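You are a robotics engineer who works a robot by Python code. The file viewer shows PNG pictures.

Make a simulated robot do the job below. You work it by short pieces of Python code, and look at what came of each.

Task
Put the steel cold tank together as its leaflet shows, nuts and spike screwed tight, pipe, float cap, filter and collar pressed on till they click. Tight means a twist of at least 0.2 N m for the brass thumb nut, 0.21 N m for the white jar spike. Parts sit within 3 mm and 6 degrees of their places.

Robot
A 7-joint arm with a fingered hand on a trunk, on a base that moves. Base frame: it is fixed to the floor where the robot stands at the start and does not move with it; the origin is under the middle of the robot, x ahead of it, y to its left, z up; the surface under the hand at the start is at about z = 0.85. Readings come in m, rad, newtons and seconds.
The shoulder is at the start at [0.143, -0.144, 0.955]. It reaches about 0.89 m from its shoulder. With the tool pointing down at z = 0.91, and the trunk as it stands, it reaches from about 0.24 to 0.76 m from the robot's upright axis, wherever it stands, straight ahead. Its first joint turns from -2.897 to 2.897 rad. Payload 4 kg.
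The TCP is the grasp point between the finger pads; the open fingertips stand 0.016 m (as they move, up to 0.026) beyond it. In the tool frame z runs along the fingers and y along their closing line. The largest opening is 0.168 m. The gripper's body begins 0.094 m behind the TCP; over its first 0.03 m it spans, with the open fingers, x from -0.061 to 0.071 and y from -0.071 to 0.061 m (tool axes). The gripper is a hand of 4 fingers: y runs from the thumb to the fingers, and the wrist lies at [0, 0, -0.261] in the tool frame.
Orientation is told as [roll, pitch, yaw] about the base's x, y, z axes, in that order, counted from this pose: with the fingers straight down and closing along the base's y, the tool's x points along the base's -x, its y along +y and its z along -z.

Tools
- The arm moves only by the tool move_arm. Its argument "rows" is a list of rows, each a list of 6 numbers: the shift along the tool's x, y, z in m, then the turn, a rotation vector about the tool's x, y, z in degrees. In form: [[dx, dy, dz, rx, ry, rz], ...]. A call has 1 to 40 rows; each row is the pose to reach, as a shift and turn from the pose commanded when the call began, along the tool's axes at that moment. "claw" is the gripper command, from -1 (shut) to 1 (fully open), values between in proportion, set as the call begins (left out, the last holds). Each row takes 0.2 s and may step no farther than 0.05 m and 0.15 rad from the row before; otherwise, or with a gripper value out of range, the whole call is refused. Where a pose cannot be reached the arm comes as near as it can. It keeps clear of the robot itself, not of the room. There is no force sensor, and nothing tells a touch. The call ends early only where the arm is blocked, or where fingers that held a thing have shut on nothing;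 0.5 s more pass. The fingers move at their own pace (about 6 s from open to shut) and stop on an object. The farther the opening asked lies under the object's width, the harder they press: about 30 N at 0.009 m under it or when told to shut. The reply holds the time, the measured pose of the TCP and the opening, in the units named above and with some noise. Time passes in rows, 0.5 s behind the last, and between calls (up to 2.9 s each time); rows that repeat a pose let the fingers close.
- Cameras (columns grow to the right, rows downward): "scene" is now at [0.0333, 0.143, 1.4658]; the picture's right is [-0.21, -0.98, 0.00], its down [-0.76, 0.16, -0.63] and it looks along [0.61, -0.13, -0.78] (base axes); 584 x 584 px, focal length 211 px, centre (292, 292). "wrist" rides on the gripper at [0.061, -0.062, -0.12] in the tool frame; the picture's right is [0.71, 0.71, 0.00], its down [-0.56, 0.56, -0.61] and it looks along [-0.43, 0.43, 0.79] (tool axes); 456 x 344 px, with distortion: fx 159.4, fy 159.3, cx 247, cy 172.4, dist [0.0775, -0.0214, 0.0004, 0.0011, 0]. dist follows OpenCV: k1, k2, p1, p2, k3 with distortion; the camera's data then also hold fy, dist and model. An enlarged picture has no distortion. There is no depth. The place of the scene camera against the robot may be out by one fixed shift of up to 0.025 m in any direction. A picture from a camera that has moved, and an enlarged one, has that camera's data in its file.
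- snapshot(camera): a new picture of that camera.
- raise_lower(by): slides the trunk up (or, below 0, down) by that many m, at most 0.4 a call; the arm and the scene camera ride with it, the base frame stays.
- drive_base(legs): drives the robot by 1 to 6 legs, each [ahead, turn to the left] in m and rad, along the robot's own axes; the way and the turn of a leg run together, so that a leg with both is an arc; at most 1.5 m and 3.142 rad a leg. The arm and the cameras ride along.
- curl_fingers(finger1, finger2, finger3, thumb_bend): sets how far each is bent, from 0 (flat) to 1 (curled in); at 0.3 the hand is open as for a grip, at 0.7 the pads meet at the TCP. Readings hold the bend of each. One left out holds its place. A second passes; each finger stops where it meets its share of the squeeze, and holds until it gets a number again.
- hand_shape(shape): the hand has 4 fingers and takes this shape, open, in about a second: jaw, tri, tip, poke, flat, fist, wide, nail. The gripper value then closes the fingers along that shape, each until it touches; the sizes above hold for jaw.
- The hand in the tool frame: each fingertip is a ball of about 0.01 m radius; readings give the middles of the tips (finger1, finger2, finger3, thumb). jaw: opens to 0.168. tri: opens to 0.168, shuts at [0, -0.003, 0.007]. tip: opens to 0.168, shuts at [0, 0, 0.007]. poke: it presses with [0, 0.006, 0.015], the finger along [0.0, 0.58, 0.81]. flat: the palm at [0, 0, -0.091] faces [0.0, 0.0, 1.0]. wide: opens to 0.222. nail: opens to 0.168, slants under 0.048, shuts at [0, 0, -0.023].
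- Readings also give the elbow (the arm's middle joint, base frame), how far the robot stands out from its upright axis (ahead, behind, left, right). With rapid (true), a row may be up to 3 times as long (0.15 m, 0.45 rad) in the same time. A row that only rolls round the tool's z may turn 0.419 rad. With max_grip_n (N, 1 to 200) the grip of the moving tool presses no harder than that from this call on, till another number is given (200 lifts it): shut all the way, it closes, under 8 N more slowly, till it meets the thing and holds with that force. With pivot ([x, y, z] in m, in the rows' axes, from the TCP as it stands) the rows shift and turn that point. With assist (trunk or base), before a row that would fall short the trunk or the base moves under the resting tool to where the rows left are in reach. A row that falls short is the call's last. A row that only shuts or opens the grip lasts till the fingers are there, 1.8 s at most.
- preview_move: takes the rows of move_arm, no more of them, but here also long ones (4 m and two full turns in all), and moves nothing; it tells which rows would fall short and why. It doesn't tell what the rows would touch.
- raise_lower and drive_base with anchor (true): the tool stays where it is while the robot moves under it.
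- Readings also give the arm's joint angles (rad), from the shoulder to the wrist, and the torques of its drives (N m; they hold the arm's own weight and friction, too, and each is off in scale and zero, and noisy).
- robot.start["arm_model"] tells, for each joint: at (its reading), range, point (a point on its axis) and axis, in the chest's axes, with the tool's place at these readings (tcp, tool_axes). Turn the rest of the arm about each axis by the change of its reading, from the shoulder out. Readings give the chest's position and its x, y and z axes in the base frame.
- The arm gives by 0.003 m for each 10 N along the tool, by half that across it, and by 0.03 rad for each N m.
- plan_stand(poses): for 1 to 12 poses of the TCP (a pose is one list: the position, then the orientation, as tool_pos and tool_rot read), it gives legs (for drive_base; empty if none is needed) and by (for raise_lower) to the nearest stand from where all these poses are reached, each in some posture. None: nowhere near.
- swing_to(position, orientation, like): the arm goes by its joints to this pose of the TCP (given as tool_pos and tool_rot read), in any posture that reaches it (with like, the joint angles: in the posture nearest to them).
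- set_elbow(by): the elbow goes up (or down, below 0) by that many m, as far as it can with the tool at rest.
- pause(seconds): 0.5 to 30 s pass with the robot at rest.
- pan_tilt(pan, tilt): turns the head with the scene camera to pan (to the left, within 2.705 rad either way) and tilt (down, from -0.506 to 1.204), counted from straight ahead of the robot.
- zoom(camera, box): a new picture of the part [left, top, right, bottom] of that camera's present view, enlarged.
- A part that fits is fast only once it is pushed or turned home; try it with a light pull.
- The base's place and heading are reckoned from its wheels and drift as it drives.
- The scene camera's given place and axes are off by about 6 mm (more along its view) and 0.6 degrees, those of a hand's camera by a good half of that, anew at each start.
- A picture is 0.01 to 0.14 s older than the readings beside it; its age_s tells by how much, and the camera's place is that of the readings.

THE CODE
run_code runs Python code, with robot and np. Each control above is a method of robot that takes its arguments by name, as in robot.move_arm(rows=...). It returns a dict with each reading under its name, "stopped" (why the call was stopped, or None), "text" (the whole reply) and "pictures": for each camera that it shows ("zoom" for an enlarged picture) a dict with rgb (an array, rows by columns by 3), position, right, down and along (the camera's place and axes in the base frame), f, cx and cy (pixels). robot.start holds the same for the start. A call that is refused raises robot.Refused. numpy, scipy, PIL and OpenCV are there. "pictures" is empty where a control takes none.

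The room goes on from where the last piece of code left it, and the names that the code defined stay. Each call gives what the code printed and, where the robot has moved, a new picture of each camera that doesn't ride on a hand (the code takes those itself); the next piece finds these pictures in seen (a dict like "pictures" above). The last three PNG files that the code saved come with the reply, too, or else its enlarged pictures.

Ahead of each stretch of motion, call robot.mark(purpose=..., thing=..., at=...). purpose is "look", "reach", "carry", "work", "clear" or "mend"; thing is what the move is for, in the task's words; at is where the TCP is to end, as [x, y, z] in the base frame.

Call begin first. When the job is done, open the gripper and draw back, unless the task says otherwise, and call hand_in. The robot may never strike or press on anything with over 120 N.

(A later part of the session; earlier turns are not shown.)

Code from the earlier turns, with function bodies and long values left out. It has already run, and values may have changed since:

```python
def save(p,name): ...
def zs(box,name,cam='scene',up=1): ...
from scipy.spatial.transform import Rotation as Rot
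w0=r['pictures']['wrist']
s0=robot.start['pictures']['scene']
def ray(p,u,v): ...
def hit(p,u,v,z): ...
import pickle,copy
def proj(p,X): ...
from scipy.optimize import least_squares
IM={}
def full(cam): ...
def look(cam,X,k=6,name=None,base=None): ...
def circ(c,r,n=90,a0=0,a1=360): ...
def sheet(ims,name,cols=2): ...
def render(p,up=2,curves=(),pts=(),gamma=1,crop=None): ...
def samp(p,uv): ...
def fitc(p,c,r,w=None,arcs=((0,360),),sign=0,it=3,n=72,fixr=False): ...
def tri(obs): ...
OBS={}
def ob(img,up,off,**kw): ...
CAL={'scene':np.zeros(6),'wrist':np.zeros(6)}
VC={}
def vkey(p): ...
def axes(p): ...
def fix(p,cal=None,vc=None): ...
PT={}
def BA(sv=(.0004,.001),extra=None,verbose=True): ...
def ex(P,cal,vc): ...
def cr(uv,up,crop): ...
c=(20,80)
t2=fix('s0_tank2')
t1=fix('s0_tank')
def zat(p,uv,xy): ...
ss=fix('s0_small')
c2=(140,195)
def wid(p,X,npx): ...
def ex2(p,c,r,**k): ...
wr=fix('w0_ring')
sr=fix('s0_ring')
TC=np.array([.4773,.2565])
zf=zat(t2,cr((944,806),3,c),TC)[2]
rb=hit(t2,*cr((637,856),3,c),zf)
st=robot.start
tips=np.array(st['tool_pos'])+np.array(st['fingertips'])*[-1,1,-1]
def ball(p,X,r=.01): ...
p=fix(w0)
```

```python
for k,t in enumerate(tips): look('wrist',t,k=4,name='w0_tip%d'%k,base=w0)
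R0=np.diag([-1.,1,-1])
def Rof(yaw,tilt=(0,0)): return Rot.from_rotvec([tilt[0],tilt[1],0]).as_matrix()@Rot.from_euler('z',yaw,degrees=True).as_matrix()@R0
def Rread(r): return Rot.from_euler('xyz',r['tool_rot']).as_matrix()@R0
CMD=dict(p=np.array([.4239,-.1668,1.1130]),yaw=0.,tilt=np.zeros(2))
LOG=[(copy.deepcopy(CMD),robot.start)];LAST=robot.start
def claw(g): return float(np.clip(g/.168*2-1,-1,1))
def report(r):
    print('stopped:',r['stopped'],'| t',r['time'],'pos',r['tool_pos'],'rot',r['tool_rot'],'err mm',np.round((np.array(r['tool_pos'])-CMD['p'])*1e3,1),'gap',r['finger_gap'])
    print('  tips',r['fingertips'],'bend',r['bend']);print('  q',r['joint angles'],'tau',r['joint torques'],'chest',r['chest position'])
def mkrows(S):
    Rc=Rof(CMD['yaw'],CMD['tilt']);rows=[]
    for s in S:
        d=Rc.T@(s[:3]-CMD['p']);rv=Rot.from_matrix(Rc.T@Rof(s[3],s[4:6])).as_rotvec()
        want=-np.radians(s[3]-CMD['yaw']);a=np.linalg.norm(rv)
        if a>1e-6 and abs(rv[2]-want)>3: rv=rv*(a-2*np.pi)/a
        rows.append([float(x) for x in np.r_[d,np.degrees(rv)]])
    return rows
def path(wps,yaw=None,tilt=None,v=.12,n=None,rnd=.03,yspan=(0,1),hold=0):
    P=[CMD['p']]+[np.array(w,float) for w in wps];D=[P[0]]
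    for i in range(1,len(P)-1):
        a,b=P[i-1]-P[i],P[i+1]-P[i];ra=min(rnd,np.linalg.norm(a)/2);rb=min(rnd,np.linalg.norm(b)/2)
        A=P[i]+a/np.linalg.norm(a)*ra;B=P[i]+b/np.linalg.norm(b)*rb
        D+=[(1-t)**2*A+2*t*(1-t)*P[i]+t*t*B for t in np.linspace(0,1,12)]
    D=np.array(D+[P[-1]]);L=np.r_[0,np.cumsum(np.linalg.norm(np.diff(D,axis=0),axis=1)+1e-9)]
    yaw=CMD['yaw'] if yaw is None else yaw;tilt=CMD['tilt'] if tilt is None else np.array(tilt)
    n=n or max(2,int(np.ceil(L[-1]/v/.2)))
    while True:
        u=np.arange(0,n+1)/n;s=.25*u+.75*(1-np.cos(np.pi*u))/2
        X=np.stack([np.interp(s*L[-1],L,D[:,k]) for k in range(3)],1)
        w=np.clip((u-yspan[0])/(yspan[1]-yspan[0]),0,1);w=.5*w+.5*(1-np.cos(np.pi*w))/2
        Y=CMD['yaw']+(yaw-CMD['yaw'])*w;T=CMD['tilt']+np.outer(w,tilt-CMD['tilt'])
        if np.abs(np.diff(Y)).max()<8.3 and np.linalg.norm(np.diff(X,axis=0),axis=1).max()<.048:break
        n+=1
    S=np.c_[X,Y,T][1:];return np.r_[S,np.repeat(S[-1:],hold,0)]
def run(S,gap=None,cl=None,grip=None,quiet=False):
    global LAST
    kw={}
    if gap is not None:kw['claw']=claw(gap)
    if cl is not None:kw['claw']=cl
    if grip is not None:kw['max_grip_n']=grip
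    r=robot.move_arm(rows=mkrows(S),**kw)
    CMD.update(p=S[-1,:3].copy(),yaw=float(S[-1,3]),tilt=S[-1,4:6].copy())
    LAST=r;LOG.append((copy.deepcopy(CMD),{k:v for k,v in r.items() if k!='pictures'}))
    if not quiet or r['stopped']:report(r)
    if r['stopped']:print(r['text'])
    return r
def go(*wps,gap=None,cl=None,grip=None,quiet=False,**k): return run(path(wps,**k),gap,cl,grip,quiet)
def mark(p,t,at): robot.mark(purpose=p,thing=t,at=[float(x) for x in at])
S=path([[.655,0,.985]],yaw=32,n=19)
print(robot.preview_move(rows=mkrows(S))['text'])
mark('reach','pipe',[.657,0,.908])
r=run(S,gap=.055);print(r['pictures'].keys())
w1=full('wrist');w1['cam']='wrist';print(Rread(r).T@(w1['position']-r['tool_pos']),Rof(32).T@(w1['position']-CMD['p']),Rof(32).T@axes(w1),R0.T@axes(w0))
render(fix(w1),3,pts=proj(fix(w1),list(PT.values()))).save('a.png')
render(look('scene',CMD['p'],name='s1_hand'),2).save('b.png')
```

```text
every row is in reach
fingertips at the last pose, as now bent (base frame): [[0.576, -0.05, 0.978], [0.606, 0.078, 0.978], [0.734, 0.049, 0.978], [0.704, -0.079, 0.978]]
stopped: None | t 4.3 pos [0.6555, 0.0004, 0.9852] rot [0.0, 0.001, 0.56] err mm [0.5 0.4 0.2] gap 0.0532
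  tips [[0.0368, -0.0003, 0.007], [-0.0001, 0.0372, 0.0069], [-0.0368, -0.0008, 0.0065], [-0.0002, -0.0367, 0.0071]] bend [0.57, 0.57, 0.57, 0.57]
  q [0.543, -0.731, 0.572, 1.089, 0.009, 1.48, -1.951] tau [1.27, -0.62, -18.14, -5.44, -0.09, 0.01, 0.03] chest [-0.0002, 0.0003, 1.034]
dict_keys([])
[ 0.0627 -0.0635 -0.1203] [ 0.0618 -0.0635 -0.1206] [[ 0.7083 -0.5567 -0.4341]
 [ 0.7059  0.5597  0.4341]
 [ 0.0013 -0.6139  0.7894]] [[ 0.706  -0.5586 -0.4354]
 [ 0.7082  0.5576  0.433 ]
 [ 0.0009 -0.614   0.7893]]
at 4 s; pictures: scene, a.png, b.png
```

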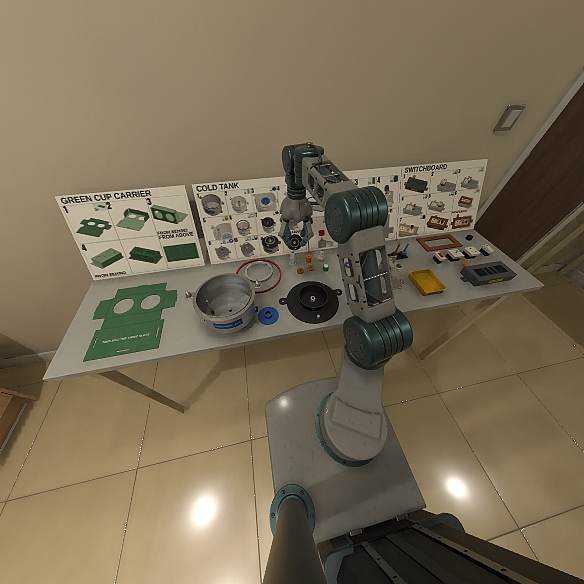

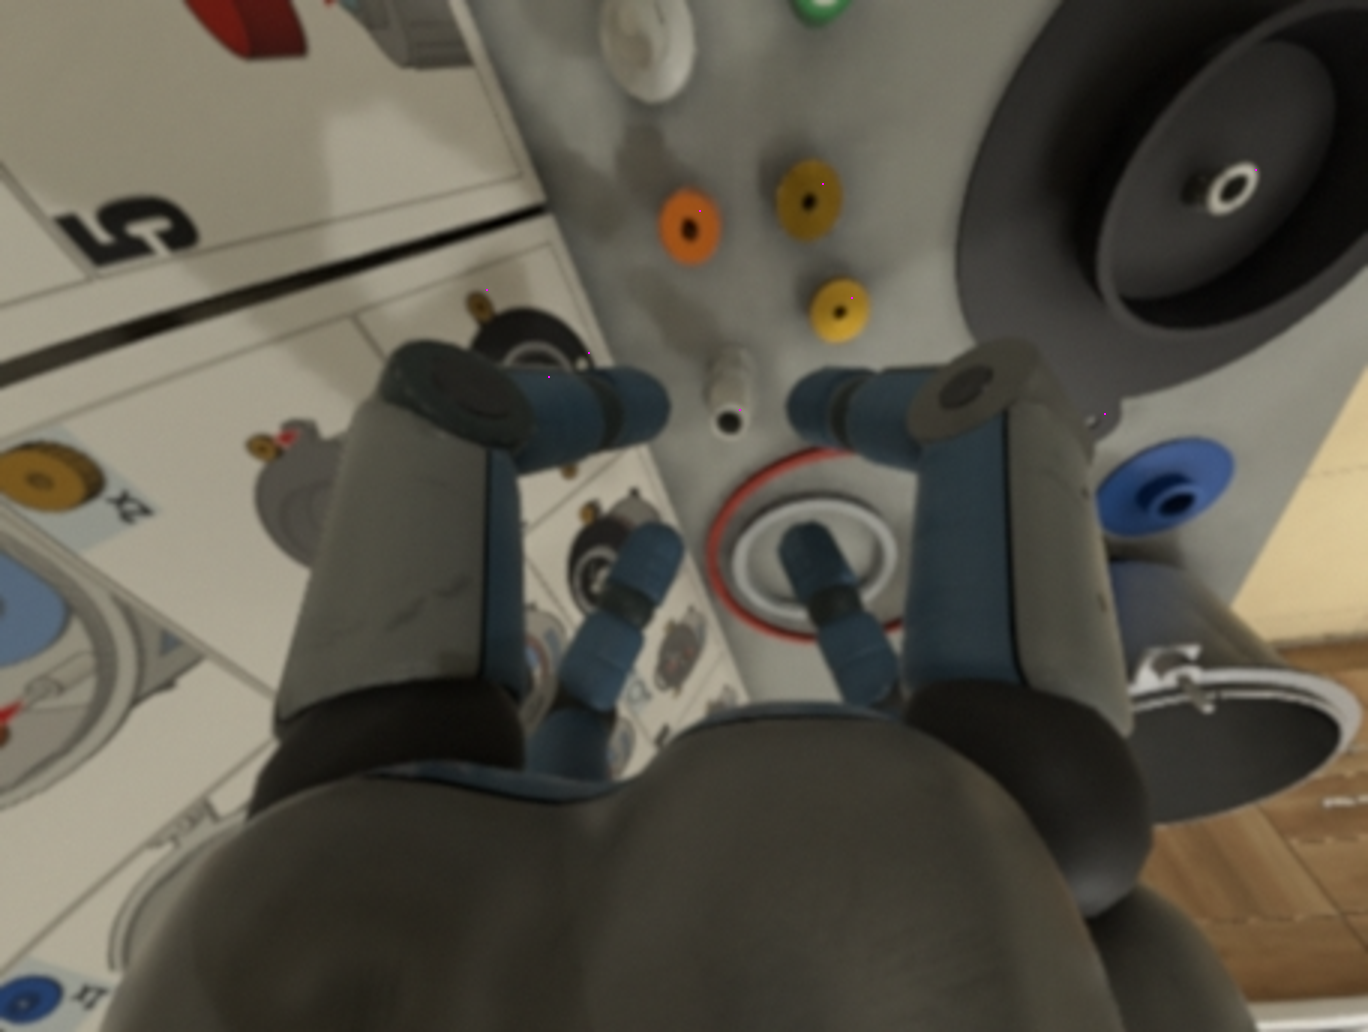

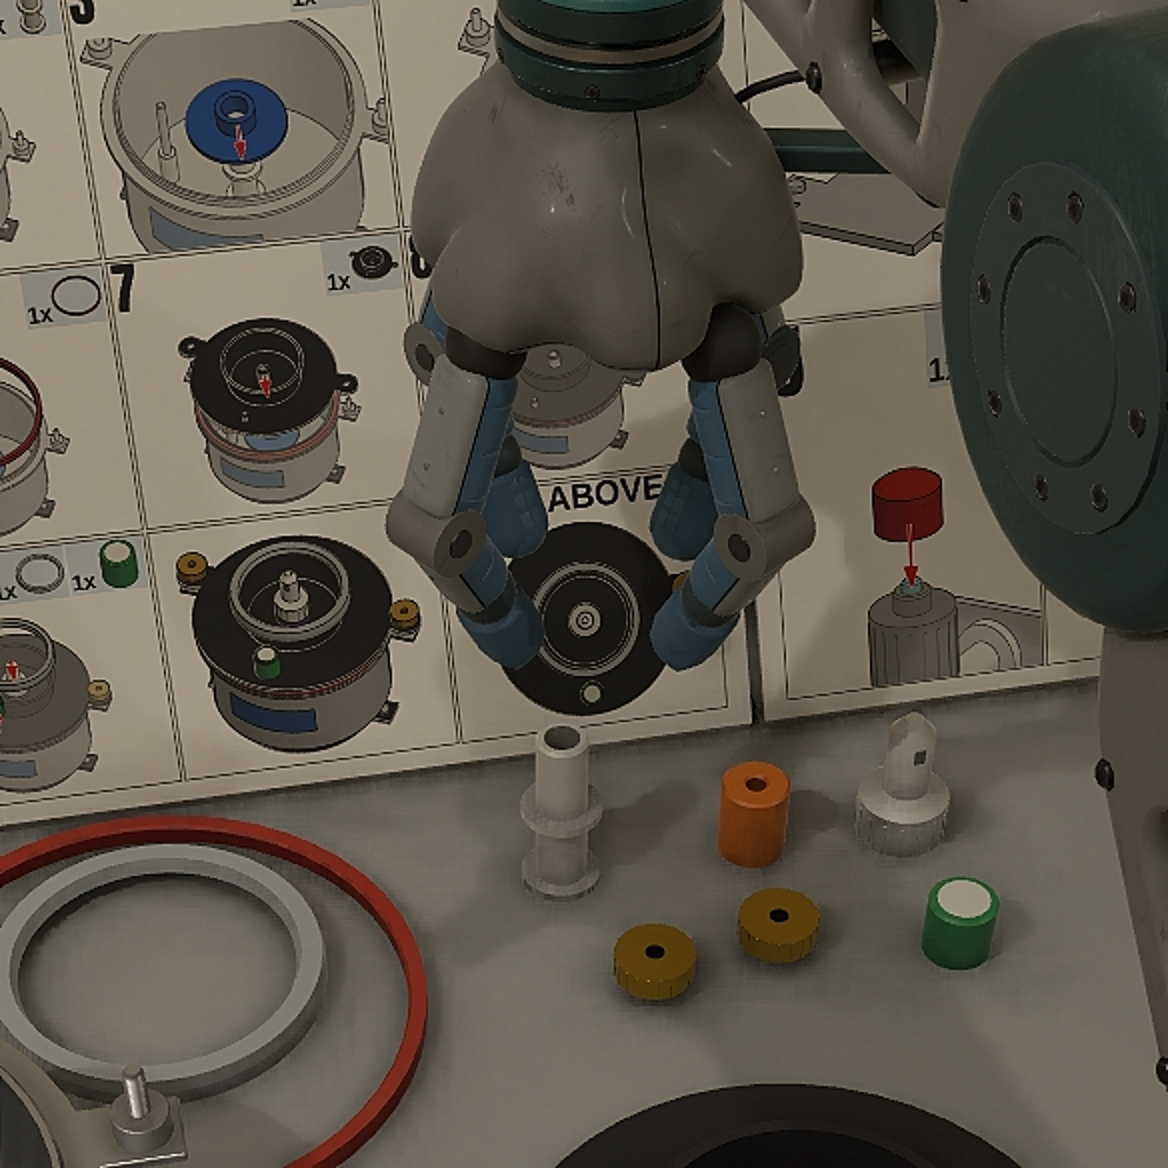

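```python
IM['w1']=w1
ob('w1',3,(0,0),pipe=(729,421),orange=(689.5,229),nutA=(839.5,312),nutB=(808.5,201.5),lstub=(1233,188),earL=(1091,422),Ln=(480,306))
BA(extra=ex,verbose=False)
FEAT=dict(pipe=(.0059,1),orange=(.0036,1),nutA=(.0031,1),nutB=(.0031,1),green=(.009,-1),lstub=(.0043,1))
def thumb(p,X,curves=(),pts=(),half=50,size=400,gamma=.8):
    u,v=proj(p,X)[0];return render(p,size/2/half,curves,pts,gamma,crop=(u-half,v-half,int(u-half)+2*half,int(v-half)+2*half))
def feat(img,n,X=None,spec=None,w=None,store=True,**k):
    p=fix(img);X=PT[n] if X is None else X;r,sg=spec or FEAT[n]
    c,r,e,E=fitc(p,X,r,w=w or min(.6*r,.002),sign=sg,it=4,**k)
    if store:OBS[(img,n)]=proj(p,c)[0]
    print(img,n,'shift mm',np.round((c-X)[:2]*1e3,2),'r',round(r*1e3,2),'e',round(e,2))
    rp=r*p['f']/((c-p['position'])@p['along'])
    return thumb(p,c,[circ(c,r,24)],[proj(p,c)[0]],half=int(max(20,rp*2)),size=300)
ims=[]
for n in ['pipe','orange','nutA','nutB','lstub']:
    look('wrist',PT[n],name='w1_'+n,base=fix(w1));ims.append(feat('w1_'+n,n))
for n in ['pipe','orange','nutA','nutB','green']:ims.append(feat('w0_small',n))
ims.append(feat('w0_lid','lstub'))
for n in FEAT:ims.append(feat('s0_small',n))
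sheet(ims,'a.png',6)
PT['blue']=np.array([.422,.135,.868]);PT['studR']=np.array([.4775,.152,.975])
for n in ['blue','studR','Ln','earL']:look('wrist',PT[n],name='w1_'+n,base=fix(w1))
sheet([render(fix('w1_'+n),2,pts=proj(fix('w1_'+n),PT[n])) for n in ['blue','studR','Ln','earL']],'b.png')
look('wrist',CMD['p'],k=3.2,name='w1_tips',base=fix(w1))
def tipsW(r=None,cmd=None):
    r=r or LAST;return np.array(r['tool_pos'])+np.array(r['fingertips'])@Rread(r).T
p=fix('w1_tips');q=fix('s1_hand')
sheet([render(p,2,curves=[ball(p,t) for t in tipsW()]),render(q,3,curves=[ball(q,t) for t in tipsW()],crop=(170,160,430,380))],'c.png')
print(CAL)
```

```text
w1_pipe pipe shift mm [0.28 0.59] r 6.12 e 0.04
w1_orange orange shift mm [0.16 0.49] r 3.53 e 0.04
w1_nutA nutA shift mm [-0.12  0.62] r 3.29 e 0.04
w1_nutB nutB shift mm [ 0.5  -0.36] r 2.43 e 0.61
w1_lstub lstub shift mm [-0.57  0.54] r 4.92 e 0.05
w0_small pipe shift mm [0.5  0.13] r 5.9 e 0.11
w0_small orange shift mm [0.07 0.07] r 3.38 e 0.17
w0_small nutA shift mm [0.17 0.28] r 3.14 e 0.05
w0_small nutB shift mm [0.1  0.22] r 3.15 e 0.02
w0_small green shift mm [0.1  0.11] r 9.15 e 0.04
w0_lid lstub shift mm [0.38 0.65] r 4.68 e 0.03
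s0_small pipe shift mm [-0.17 -0.24] r 6.14 e 0.08
s0_small orange shift mm [-0.49  0.12] r 3.47 e 0.12
s0_small nutA shift mm [-0.18 -0.1 ] r 3.21 e 0.1
s0_small nutB shift mm [-0.35 -0.04] r 3.2 e 0.08
s0_small green shift mm [-0.47 -0.01] r 9.07 e 0.1
s0_small lstub shift mm [-0.04 -0.19] r 4.9 e 0.08
{'scene': array([ 0.0024,  0.0126, -0.011 ,  0.0041, -0.004 , -0.0053]), 'wrist': array([ 0.0026,  0.0002,  0.0002, -0.0005, -0.0014, -0.0005])}
at 4 s; pictures: a.png, b.png, c.png
```

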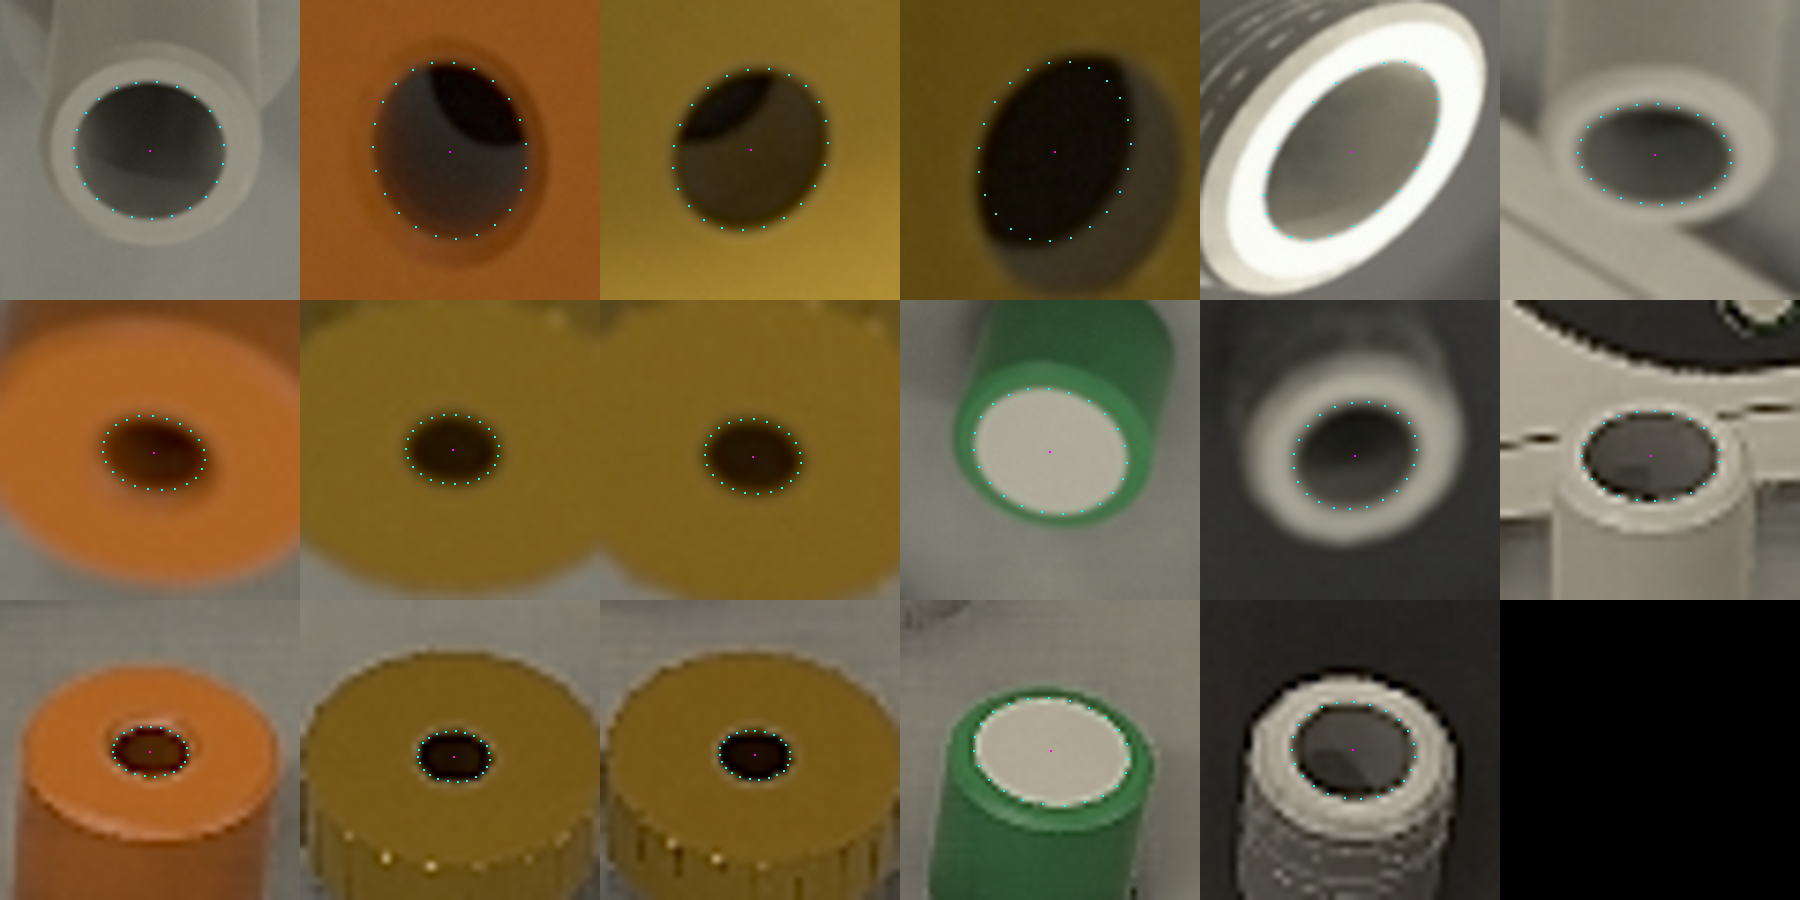

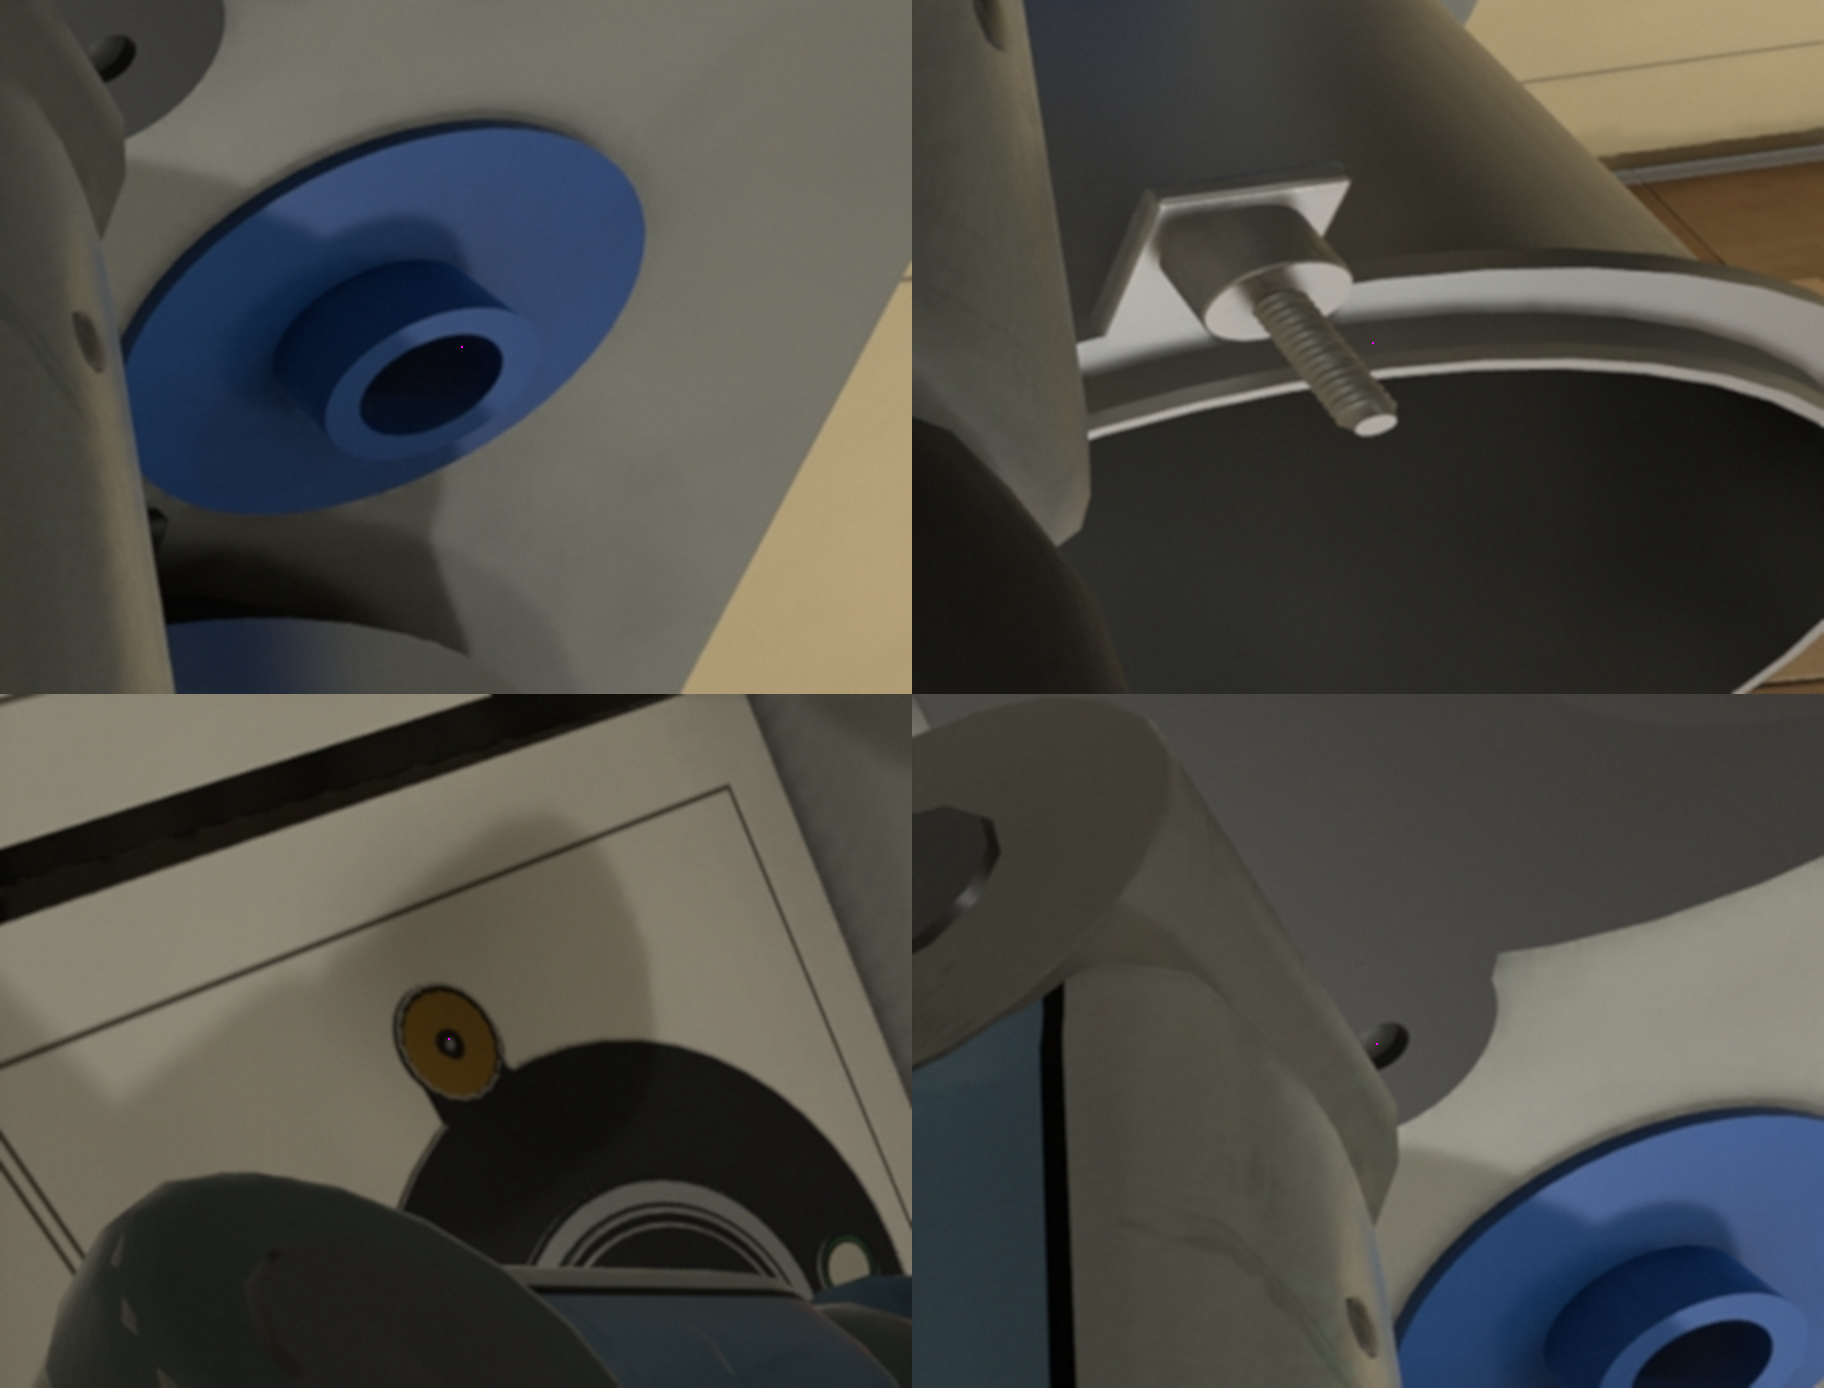

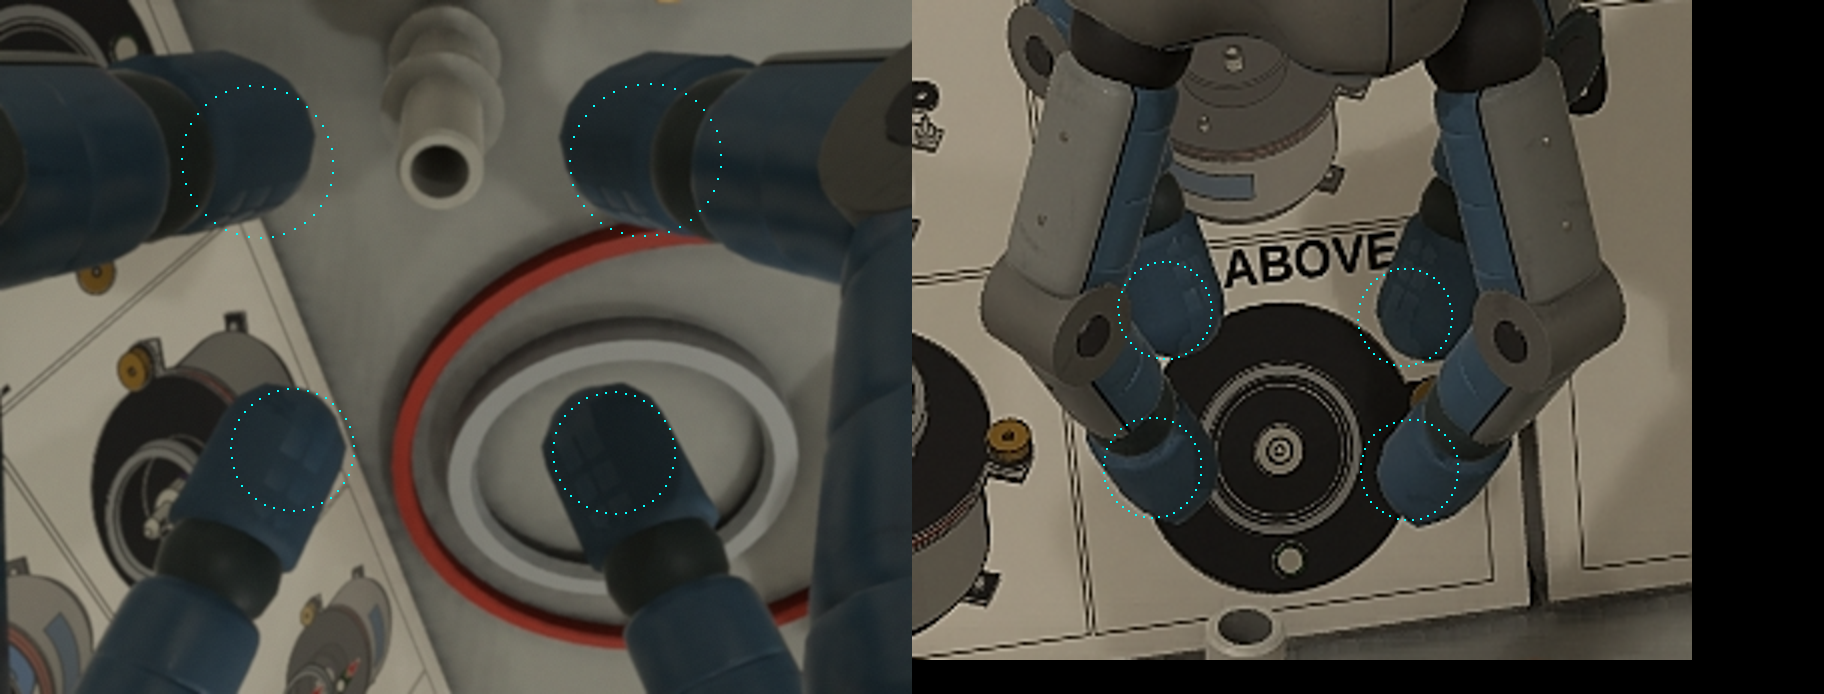

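```python
for k in [k for k in OBS if k[0]=='w1']:del OBS[k]
p=fix('w1_nutB');c0=OBS[('w1_nutB','nutB')];h=int(max(20,.00243*p['f']/((PT['nutB']-p['position'])@p['along'])*2))
X=hit(p,*(c0+np.array([27,27])/150*h),PT['nutB'][2]);im=feat('w1_nutB','nutB',X,spec=(.0033,0),w=.0005)
ob('w1_blue',2,(0,0),blue=(431.5,385));ob('w1_studR',2,(912,0),studR=(1375.5,424));ob('w1_Ln',2,(0,694),Ln=(450,1044),Lk=(728,787));ob('w1_earL',2,(912,694),earL=(1384,1047))
ob('s0_small',5,(-700,-975),Lk=(608,46))
ob('s0_ring',1.5,(876,0),blue=(1372.5,639))
FEAT['blue']=(.0092,1);FEAT['nutA']=FEAT['nutB']=(.00325,1);FEAT['lstub']=(.0049,1);FEAT['pipe']=(.0061,1)
MT=np.array([.0613,-.0625,-.1203]);sa,ca=.614,np.sqrt(1-.614**2);h=np.sqrt(.5)
MR=np.array([[h,-ca*h,-sa*h],[h,ca*h,sa*h],[0,-sa,ca]])
def toolpose(w,vc=None):
    if isinstance(w,str):w=IM[w]
    v=(VC if vc is None else vc).get(vkey(w),np.zeros(6));R=Rot.from_rotvec(v[3:]).as_matrix()@axes(w)@MR.T
    return w['position']+v[:3]-R@MT,R
IM['w0']=w0
U=np.array([[1,0,0],[0,1,0],[-1,0,0],[0,-1,0.]])
HO=[('w1_tips','w1',U*.0369+[0,0,.007],np.array([(639,133),(607,448),(281,447),(234,133)])/2,3),
    ('s1_hand','w1',U*.0369+[0,0,.007],(np.array([(1427,476),(1166,474),(1174,308),(1426,312)])-[912,0])/3+[170,160],1.2),
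    ('s0_hand','w0',U[[0,1,3]]*.0932+[0,0,.0073],np.array([(785,850),(184,618),(958,506)])/2,2),
    ('w0','w0',U*.0932+[0,0,.0073],np.array([(1032,237),(900,628),(561,628),(420,237)])/3,2)]
def ex(P,cal,vc):
    r=[(P['earL'][2]-P['earR'][2])/.0005,(P['nutA'][2]-P['nutB'][2])/.0002]
    for i,w,T,uv,s in HO:
        t,R=toolpose(w,vc);r+=list(((proj(fix(i,cal,vc),t+T@R.T)-uv)/s).ravel())
    return r
BA(extra=ex,verbose=False)
ims=[im,feat('w1_blue','blue'),feat('s0_ring','blue',spec=(.0092,0)),thumb(fix('s0_tank'),PT['studR'],pts=[OBS[('s0_tank','studR')]],half=15,size=300),thumb(t2,hit(t2,*OBS[('s0_tank2','studL')],.98),pts=[OBS[('s0_tank2','studL')]],half=15,size=300)]
sheet(ims,'a.png',5)
BA(extra=ex);print(np.round(ex(PT,CAL,VC),1));print(toolpose('w1'),toolpose('w0'))
p=fix('w1_tips');q=fix('s1_hand');t,R=toolpose('w1');TW=t+HO[0][2]@R.T
sheet([render(p,2,curves=[ball(p,t) for t in TW]),render(q,3,curves=[ball(q,t) for t in TW],crop=(170,160,430,380))],'c.png')
```

```text
w1_nutB nutB shift mm [ 0.07 -0.08] r 3.32 e 0.06
w1_blue blue shift mm [0.07 0.11] r 9.27 e 0.07
s0_ring blue shift mm [0.12 0.21] r 9.36 e 0.08
scene [ 2.7491  9.3412 -7.2466  0.6378 -6.3123 -4.5211] +- [2.2 2.3 1.6 3.  3.  2.7]
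wrist [ 4.2736  0.4629  4.9111 -0.0519  0.8338  0.1479] +- [0.5 0.5 0.7 2.2 2.3 3.1]
scene [0.0333 0.143  1.4658] [-0.18  0.2  -0.22  0.84  1.49  0.72]
wrist [ 0.3631 -0.2306  1.2326] [ 0.17  0.21  0.08  0.34 -0.16  0.49]
wrist [ 0.6362 -0.0866  1.1056] [-0.16 -0.21 -0.08 -0.39 -0.09 -0.37]
Lc [ 0.7409 -0.0155  0.8929] [1.1 0.8 1.3] res [0.2, 0.2]
Lf [ 0.728  -0.0153  0.8698] [1.1 0.8 1.4] res [0.1, 0.1]
Lk [ 0.7221 -0.0651  0.86  ] [1.  0.7 1.5] res [0.0, 0.1]
Ln [ 0.7442 -0.0535  0.8991] [1.  0.7 1.4] res [0.2, 0.2, 0.1]
blue [0.4224 0.145  0.8645] [0.8 0.9 1.1] res [0.1, 0.3]
earL [0.4716 0.0852 0.8528] [0.7 0.8 1. ] res [0.9, 0.1, 0.3]
earR [ 0.4722 -0.1257  0.8525] [0.8 0.7 1. ] res [0.3, 0.3]
green [ 0.5976 -0.1153  0.8705] [0.9 0.6 1.2] res [0.3, 0.2]
lstub [ 0.4523 -0.0201  0.8684] [0.7 0.7 1. ] res [0.7, 0.4, 0.1]
nutA [ 0.6018 -0.0097  0.8625] [0.7 0.6 1. ] res [0.2, 0.1, 0.0]
nutB [ 0.6103 -0.0548  0.8625] [0.7 0.6 1. ] res [0.2, 0.1, 0.1]
orange [ 0.6597 -0.0586  0.8774] [0.7 0.6 1.1] res [0.2, 0.1, 0.1]
pipe [0.6593 0.0101 0.9106] [0.7 0.7 1. ] res [0.1, 0.1, 0.0]
purple [ 0.6031 -0.2185  0.8515] [1.3 0.7 1.5] res [0.4, 0.2]
studR [0.477  0.1625 0.9769] [0.8 0.8 0.9] res [0.4, 0.2]
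vent [ 0.3793 -0.0206  0.8628] [0.7 0.8 1.1] res [0.0, 0.0]
yellow [ 0.6014 -0.2726  0.859 ] [1.5 0.8 1.7] res [0.3, 0.2]
[ 0.6  0.1  0.2  1.4 -0.2 -0.5 -0.3 -0.4  0.1  1.4 -0.3 -1.7  1.  -1.9  1.   1.  -0.8  0.6 -0.1  0.2  0.3  0.2  0.2  1.3 -1.  -0.2 -0.  -0.5  0.5
 -0.5  0.6 -0.3]
(array([ 0.655 , -0.0014,  0.9852]), array([[-0.8474, -0.531 ,  0.0013],
       [-0.531 ,  0.8474, -0.0008],
       [-0.0007, -0.0014, -1.    ]])) (array([ 0.4247, -0.168 ,  1.1124]), array([[-1.    ,  0.0011,  0.0008],
       [ 0.0011,  1.    , -0.0003],
       [-0.0008, -0.0003, -1.    ]]))
at 4 s; pictures: a.png, c.png
```

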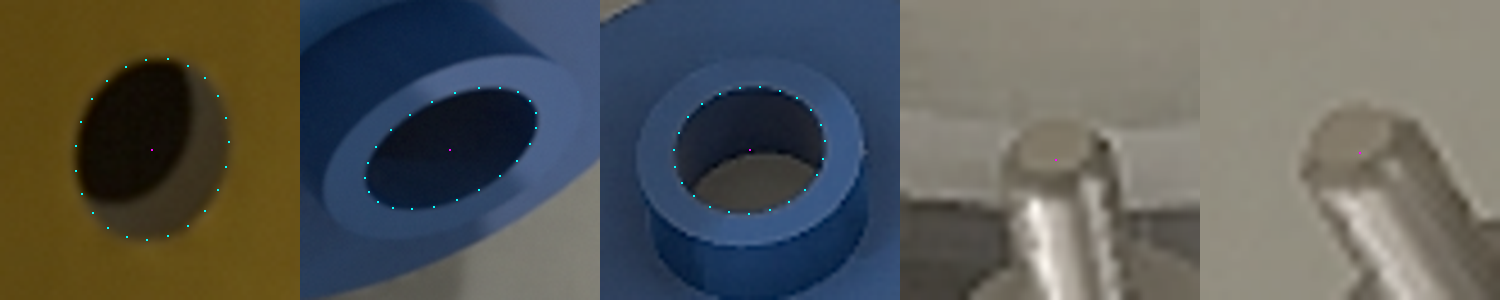

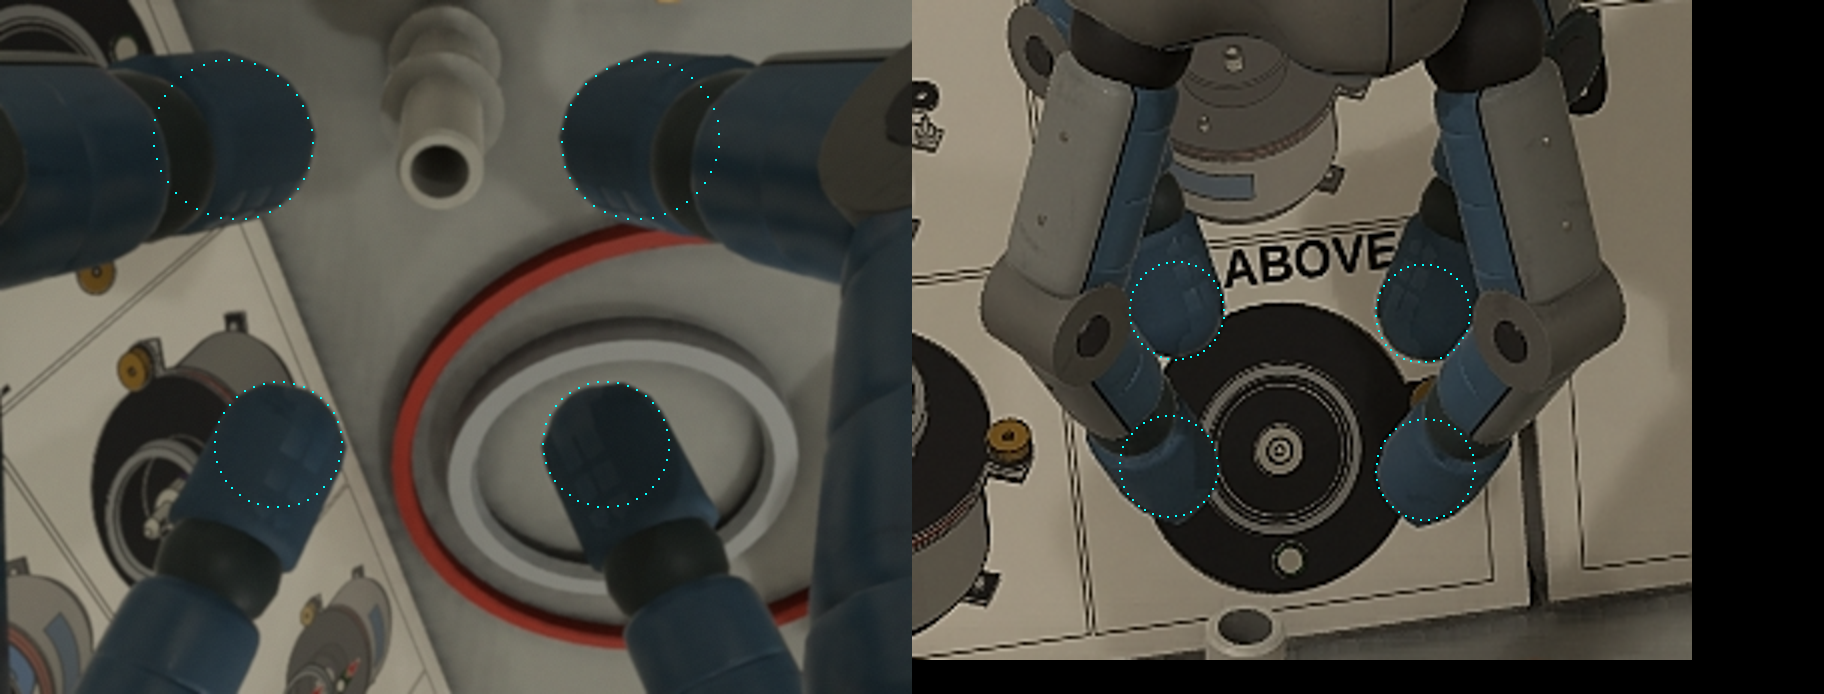

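```python
OBS[('s0_tank','studR')]+=[-.2,-1.7];OBS[('s0_tank2','studL')]+=[-.8,-1.9]
BA(extra=ex,verbose=False)
CMD['p']=CMD['p']+[.0002,-.0014,0]
print(PT['pipe'],toolpose('w1')[0])
g=np.r_[PT['pipe'][:2],.8985]
mark('reach','pipe',g)
go(g+[0,0,.05],g,gap=.034,n=8)
NV=[1]
def view():
    NV[0]+=1;n='w%d'%NV[0];w=full('wrist');w['cam']='wrist';IM[n]=w;w['cmd']=copy.deepcopy(CMD);return n
def wl(v,X,name,k=6):
    look('wrist',X,k=k,name=v+'_'+name,base=fix(v));return v+'_'+name
def tp(v):
    t,R=toolpose(v);c=IM[v]['cmd'];print(v,'tool',t,'minus cmd mm',np.round((t-c['p'])*1e3,2),'rot mrad',np.round(Rot.from_matrix(R@Rof(c['yaw'],c['tilt']).T).as_rotvec()*1e3,1));return t,R
v=view();tp(v)
render(fix(v),3,pts=proj(fix(v),list(PT.values()))).save('a.png')
sheet([feat(wl(v,PT[n],n),n) for n in ['pipe','nutA']],'b.png')
render(look('scene',CMD['p'],name='s2_hand'),3,crop=(130,100,450,400)).save('c.png')
```

```text
[0.6592 0.01   0.9109] [ 0.6549 -0.0014  0.9852]
stopped: None | t 6.2 pos [0.6583, 0.0123, 0.8977] rot [-0.002, 0.001, 0.56] err mm [-0.9  2.3 -0.8] gap 0.0353
  tips [[0.0259, -0.0003, 0.0061], [-0.0006, 0.0259, 0.0056], [-0.0265, -0.0003, 0.0057], [0.0003, -0.0266, 0.0062]] bend [0.62, 0.62, 0.62, 0.62]
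  q [0.583, -0.803, 0.66, 1.251, 0.003, 1.23, -1.915] tau [1.34, -0.62, -19.33, -5.36, -0.23, 0.02, 0.1] chest [-0.0001, 0.0003, 1.034]
w2 tool [0.659  0.0116 0.8966] minus cmd mm [-0.25  1.52 -1.92] rot mrad [-1.3  0.6  1.4]
w2_pipe pipe shift mm [-1.22 -0.71] r 7.23 e 2.19
w2_nutA nutA shift mm [0.83 0.84] r 3.25 e 0.04
at 6 s; pictures: scene, a.png, b.png, c.png
```

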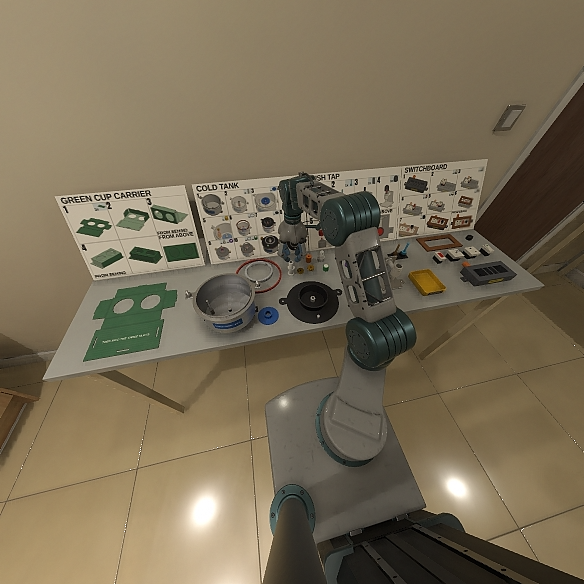

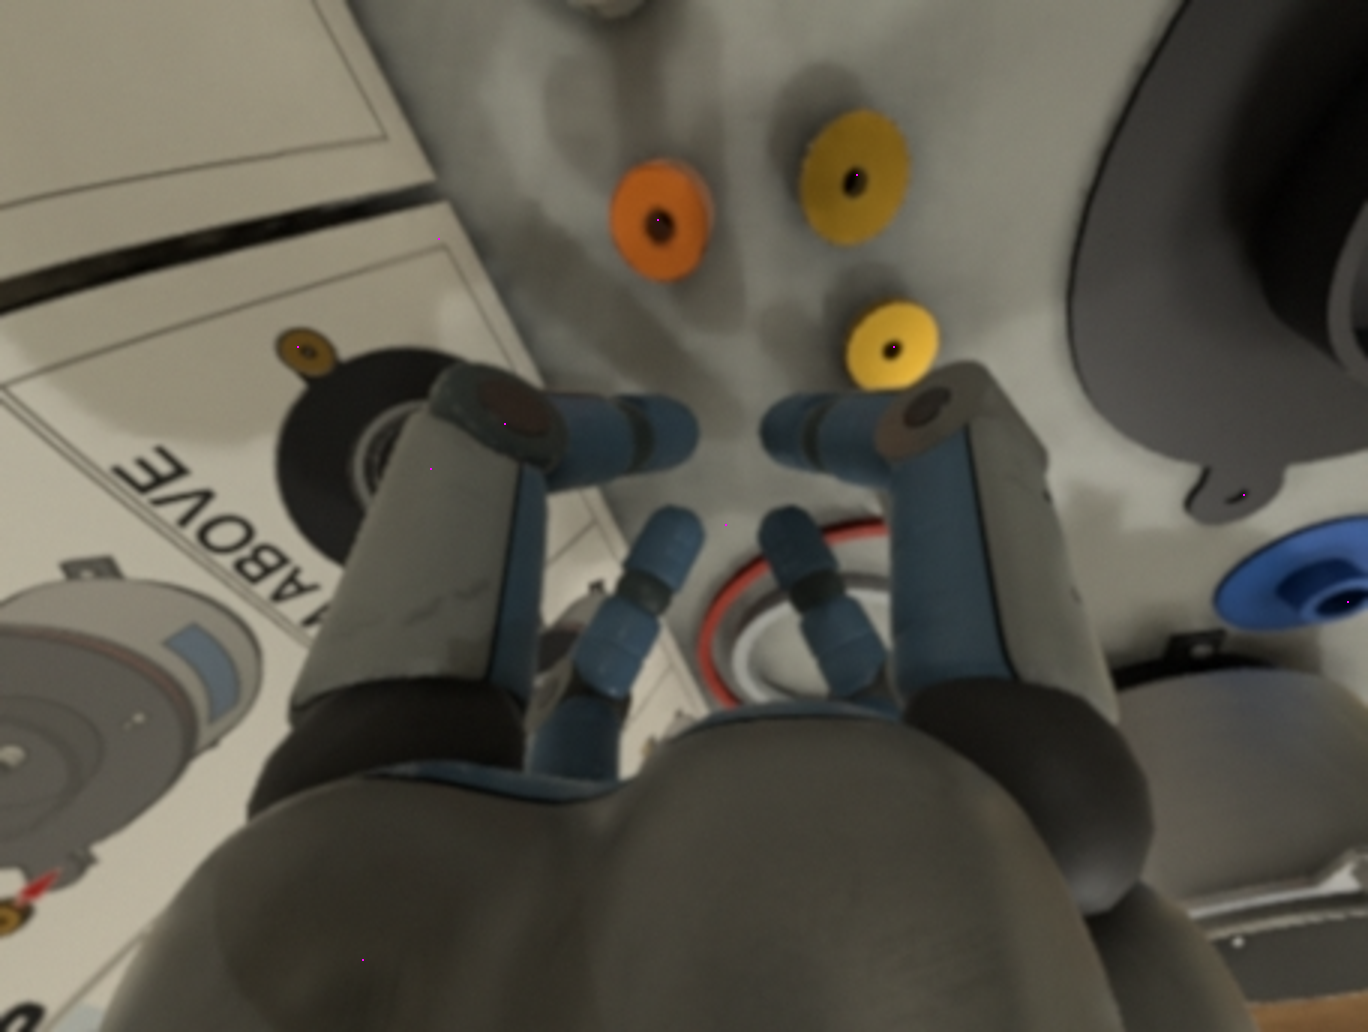

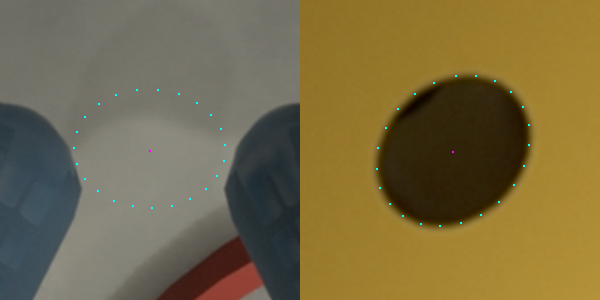

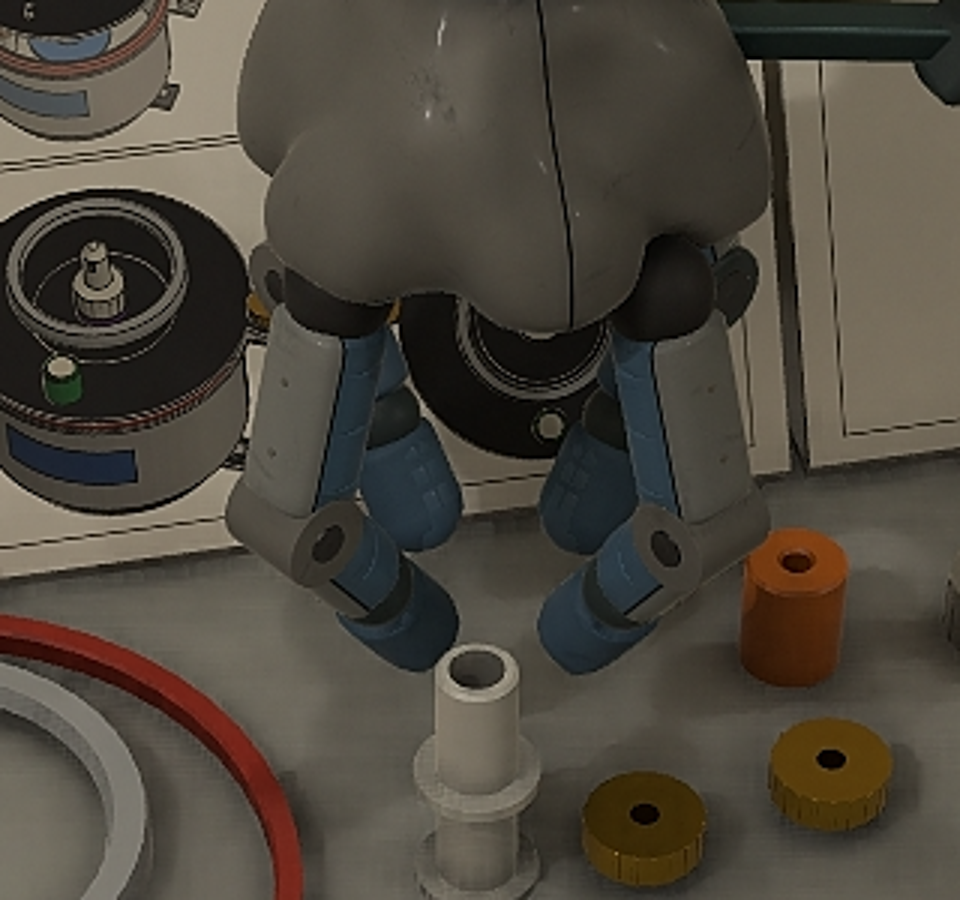

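```python
del OBS[('w2_pipe','pipe')]
q=fix('s2_hand');print(IM['s2_hand']['position'],IM['s1_hand']['position'])
X=hit(q,*cr((476,668),3,(130,100)),PT['pipe'][2]);print(X)
look('scene',[.6,0,.87],name='s2_small')
ims=[feat('s2_small','pipe2',X,spec=FEAT['pipe'])]
for n in ['orange','nutA','nutB','green','lstub']:ims.append(feat('s2_small',n,store=False))
FEAT['nutA']=FEAT['nutB']=(.0033,0);FEAT['orange']=(.00355,0)
p=fix('w2')
for n,uv in dict(orange=(660,227),nutB=(855,182)).items():
    ims.append(feat(wl('w2',PT[n],n),n,hit(p,*np.array(uv)/3,PT[n][2]),w=.0007))
sheet(ims,'a.png',4)
wl('w2',(PT['Ln']+PT['Lk'])/2,'Ln');render(IM['w2_Ln'],2).save('b.png')
render(IM['s2_small'],2).save('c.png')
```

```text
[0.0335 0.143  1.4666] [0.0332 0.1431 1.4666]
[0.6073 0.0263 0.9109]
s2_small pipe2 shift mm [-0.51 -0.15] r 6.08 e 0.09
s2_small orange shift mm [ 0.06 -0.42] r 5.45 e 0.68
s2_small nutA shift mm [-0.29  2.09] r 3.2 e 0.63
s2_small nutB shift mm [ 1.96 -1.52] r 3.21 e 0.09
s2_small green shift mm [ 1.83 -1.59] r 9.0 e 0.1
s2_small lstub shift mm [ 1.53 -1.59] r 4.9 e 0.1
w2_orange orange shift mm [0.17 0.04] r 3.47 e 0.06
w2_nutB nutB shift mm [0.04 0.25] r 3.28 e 0.05
at 6 s; pictures: a.png, b.png, c.png
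```

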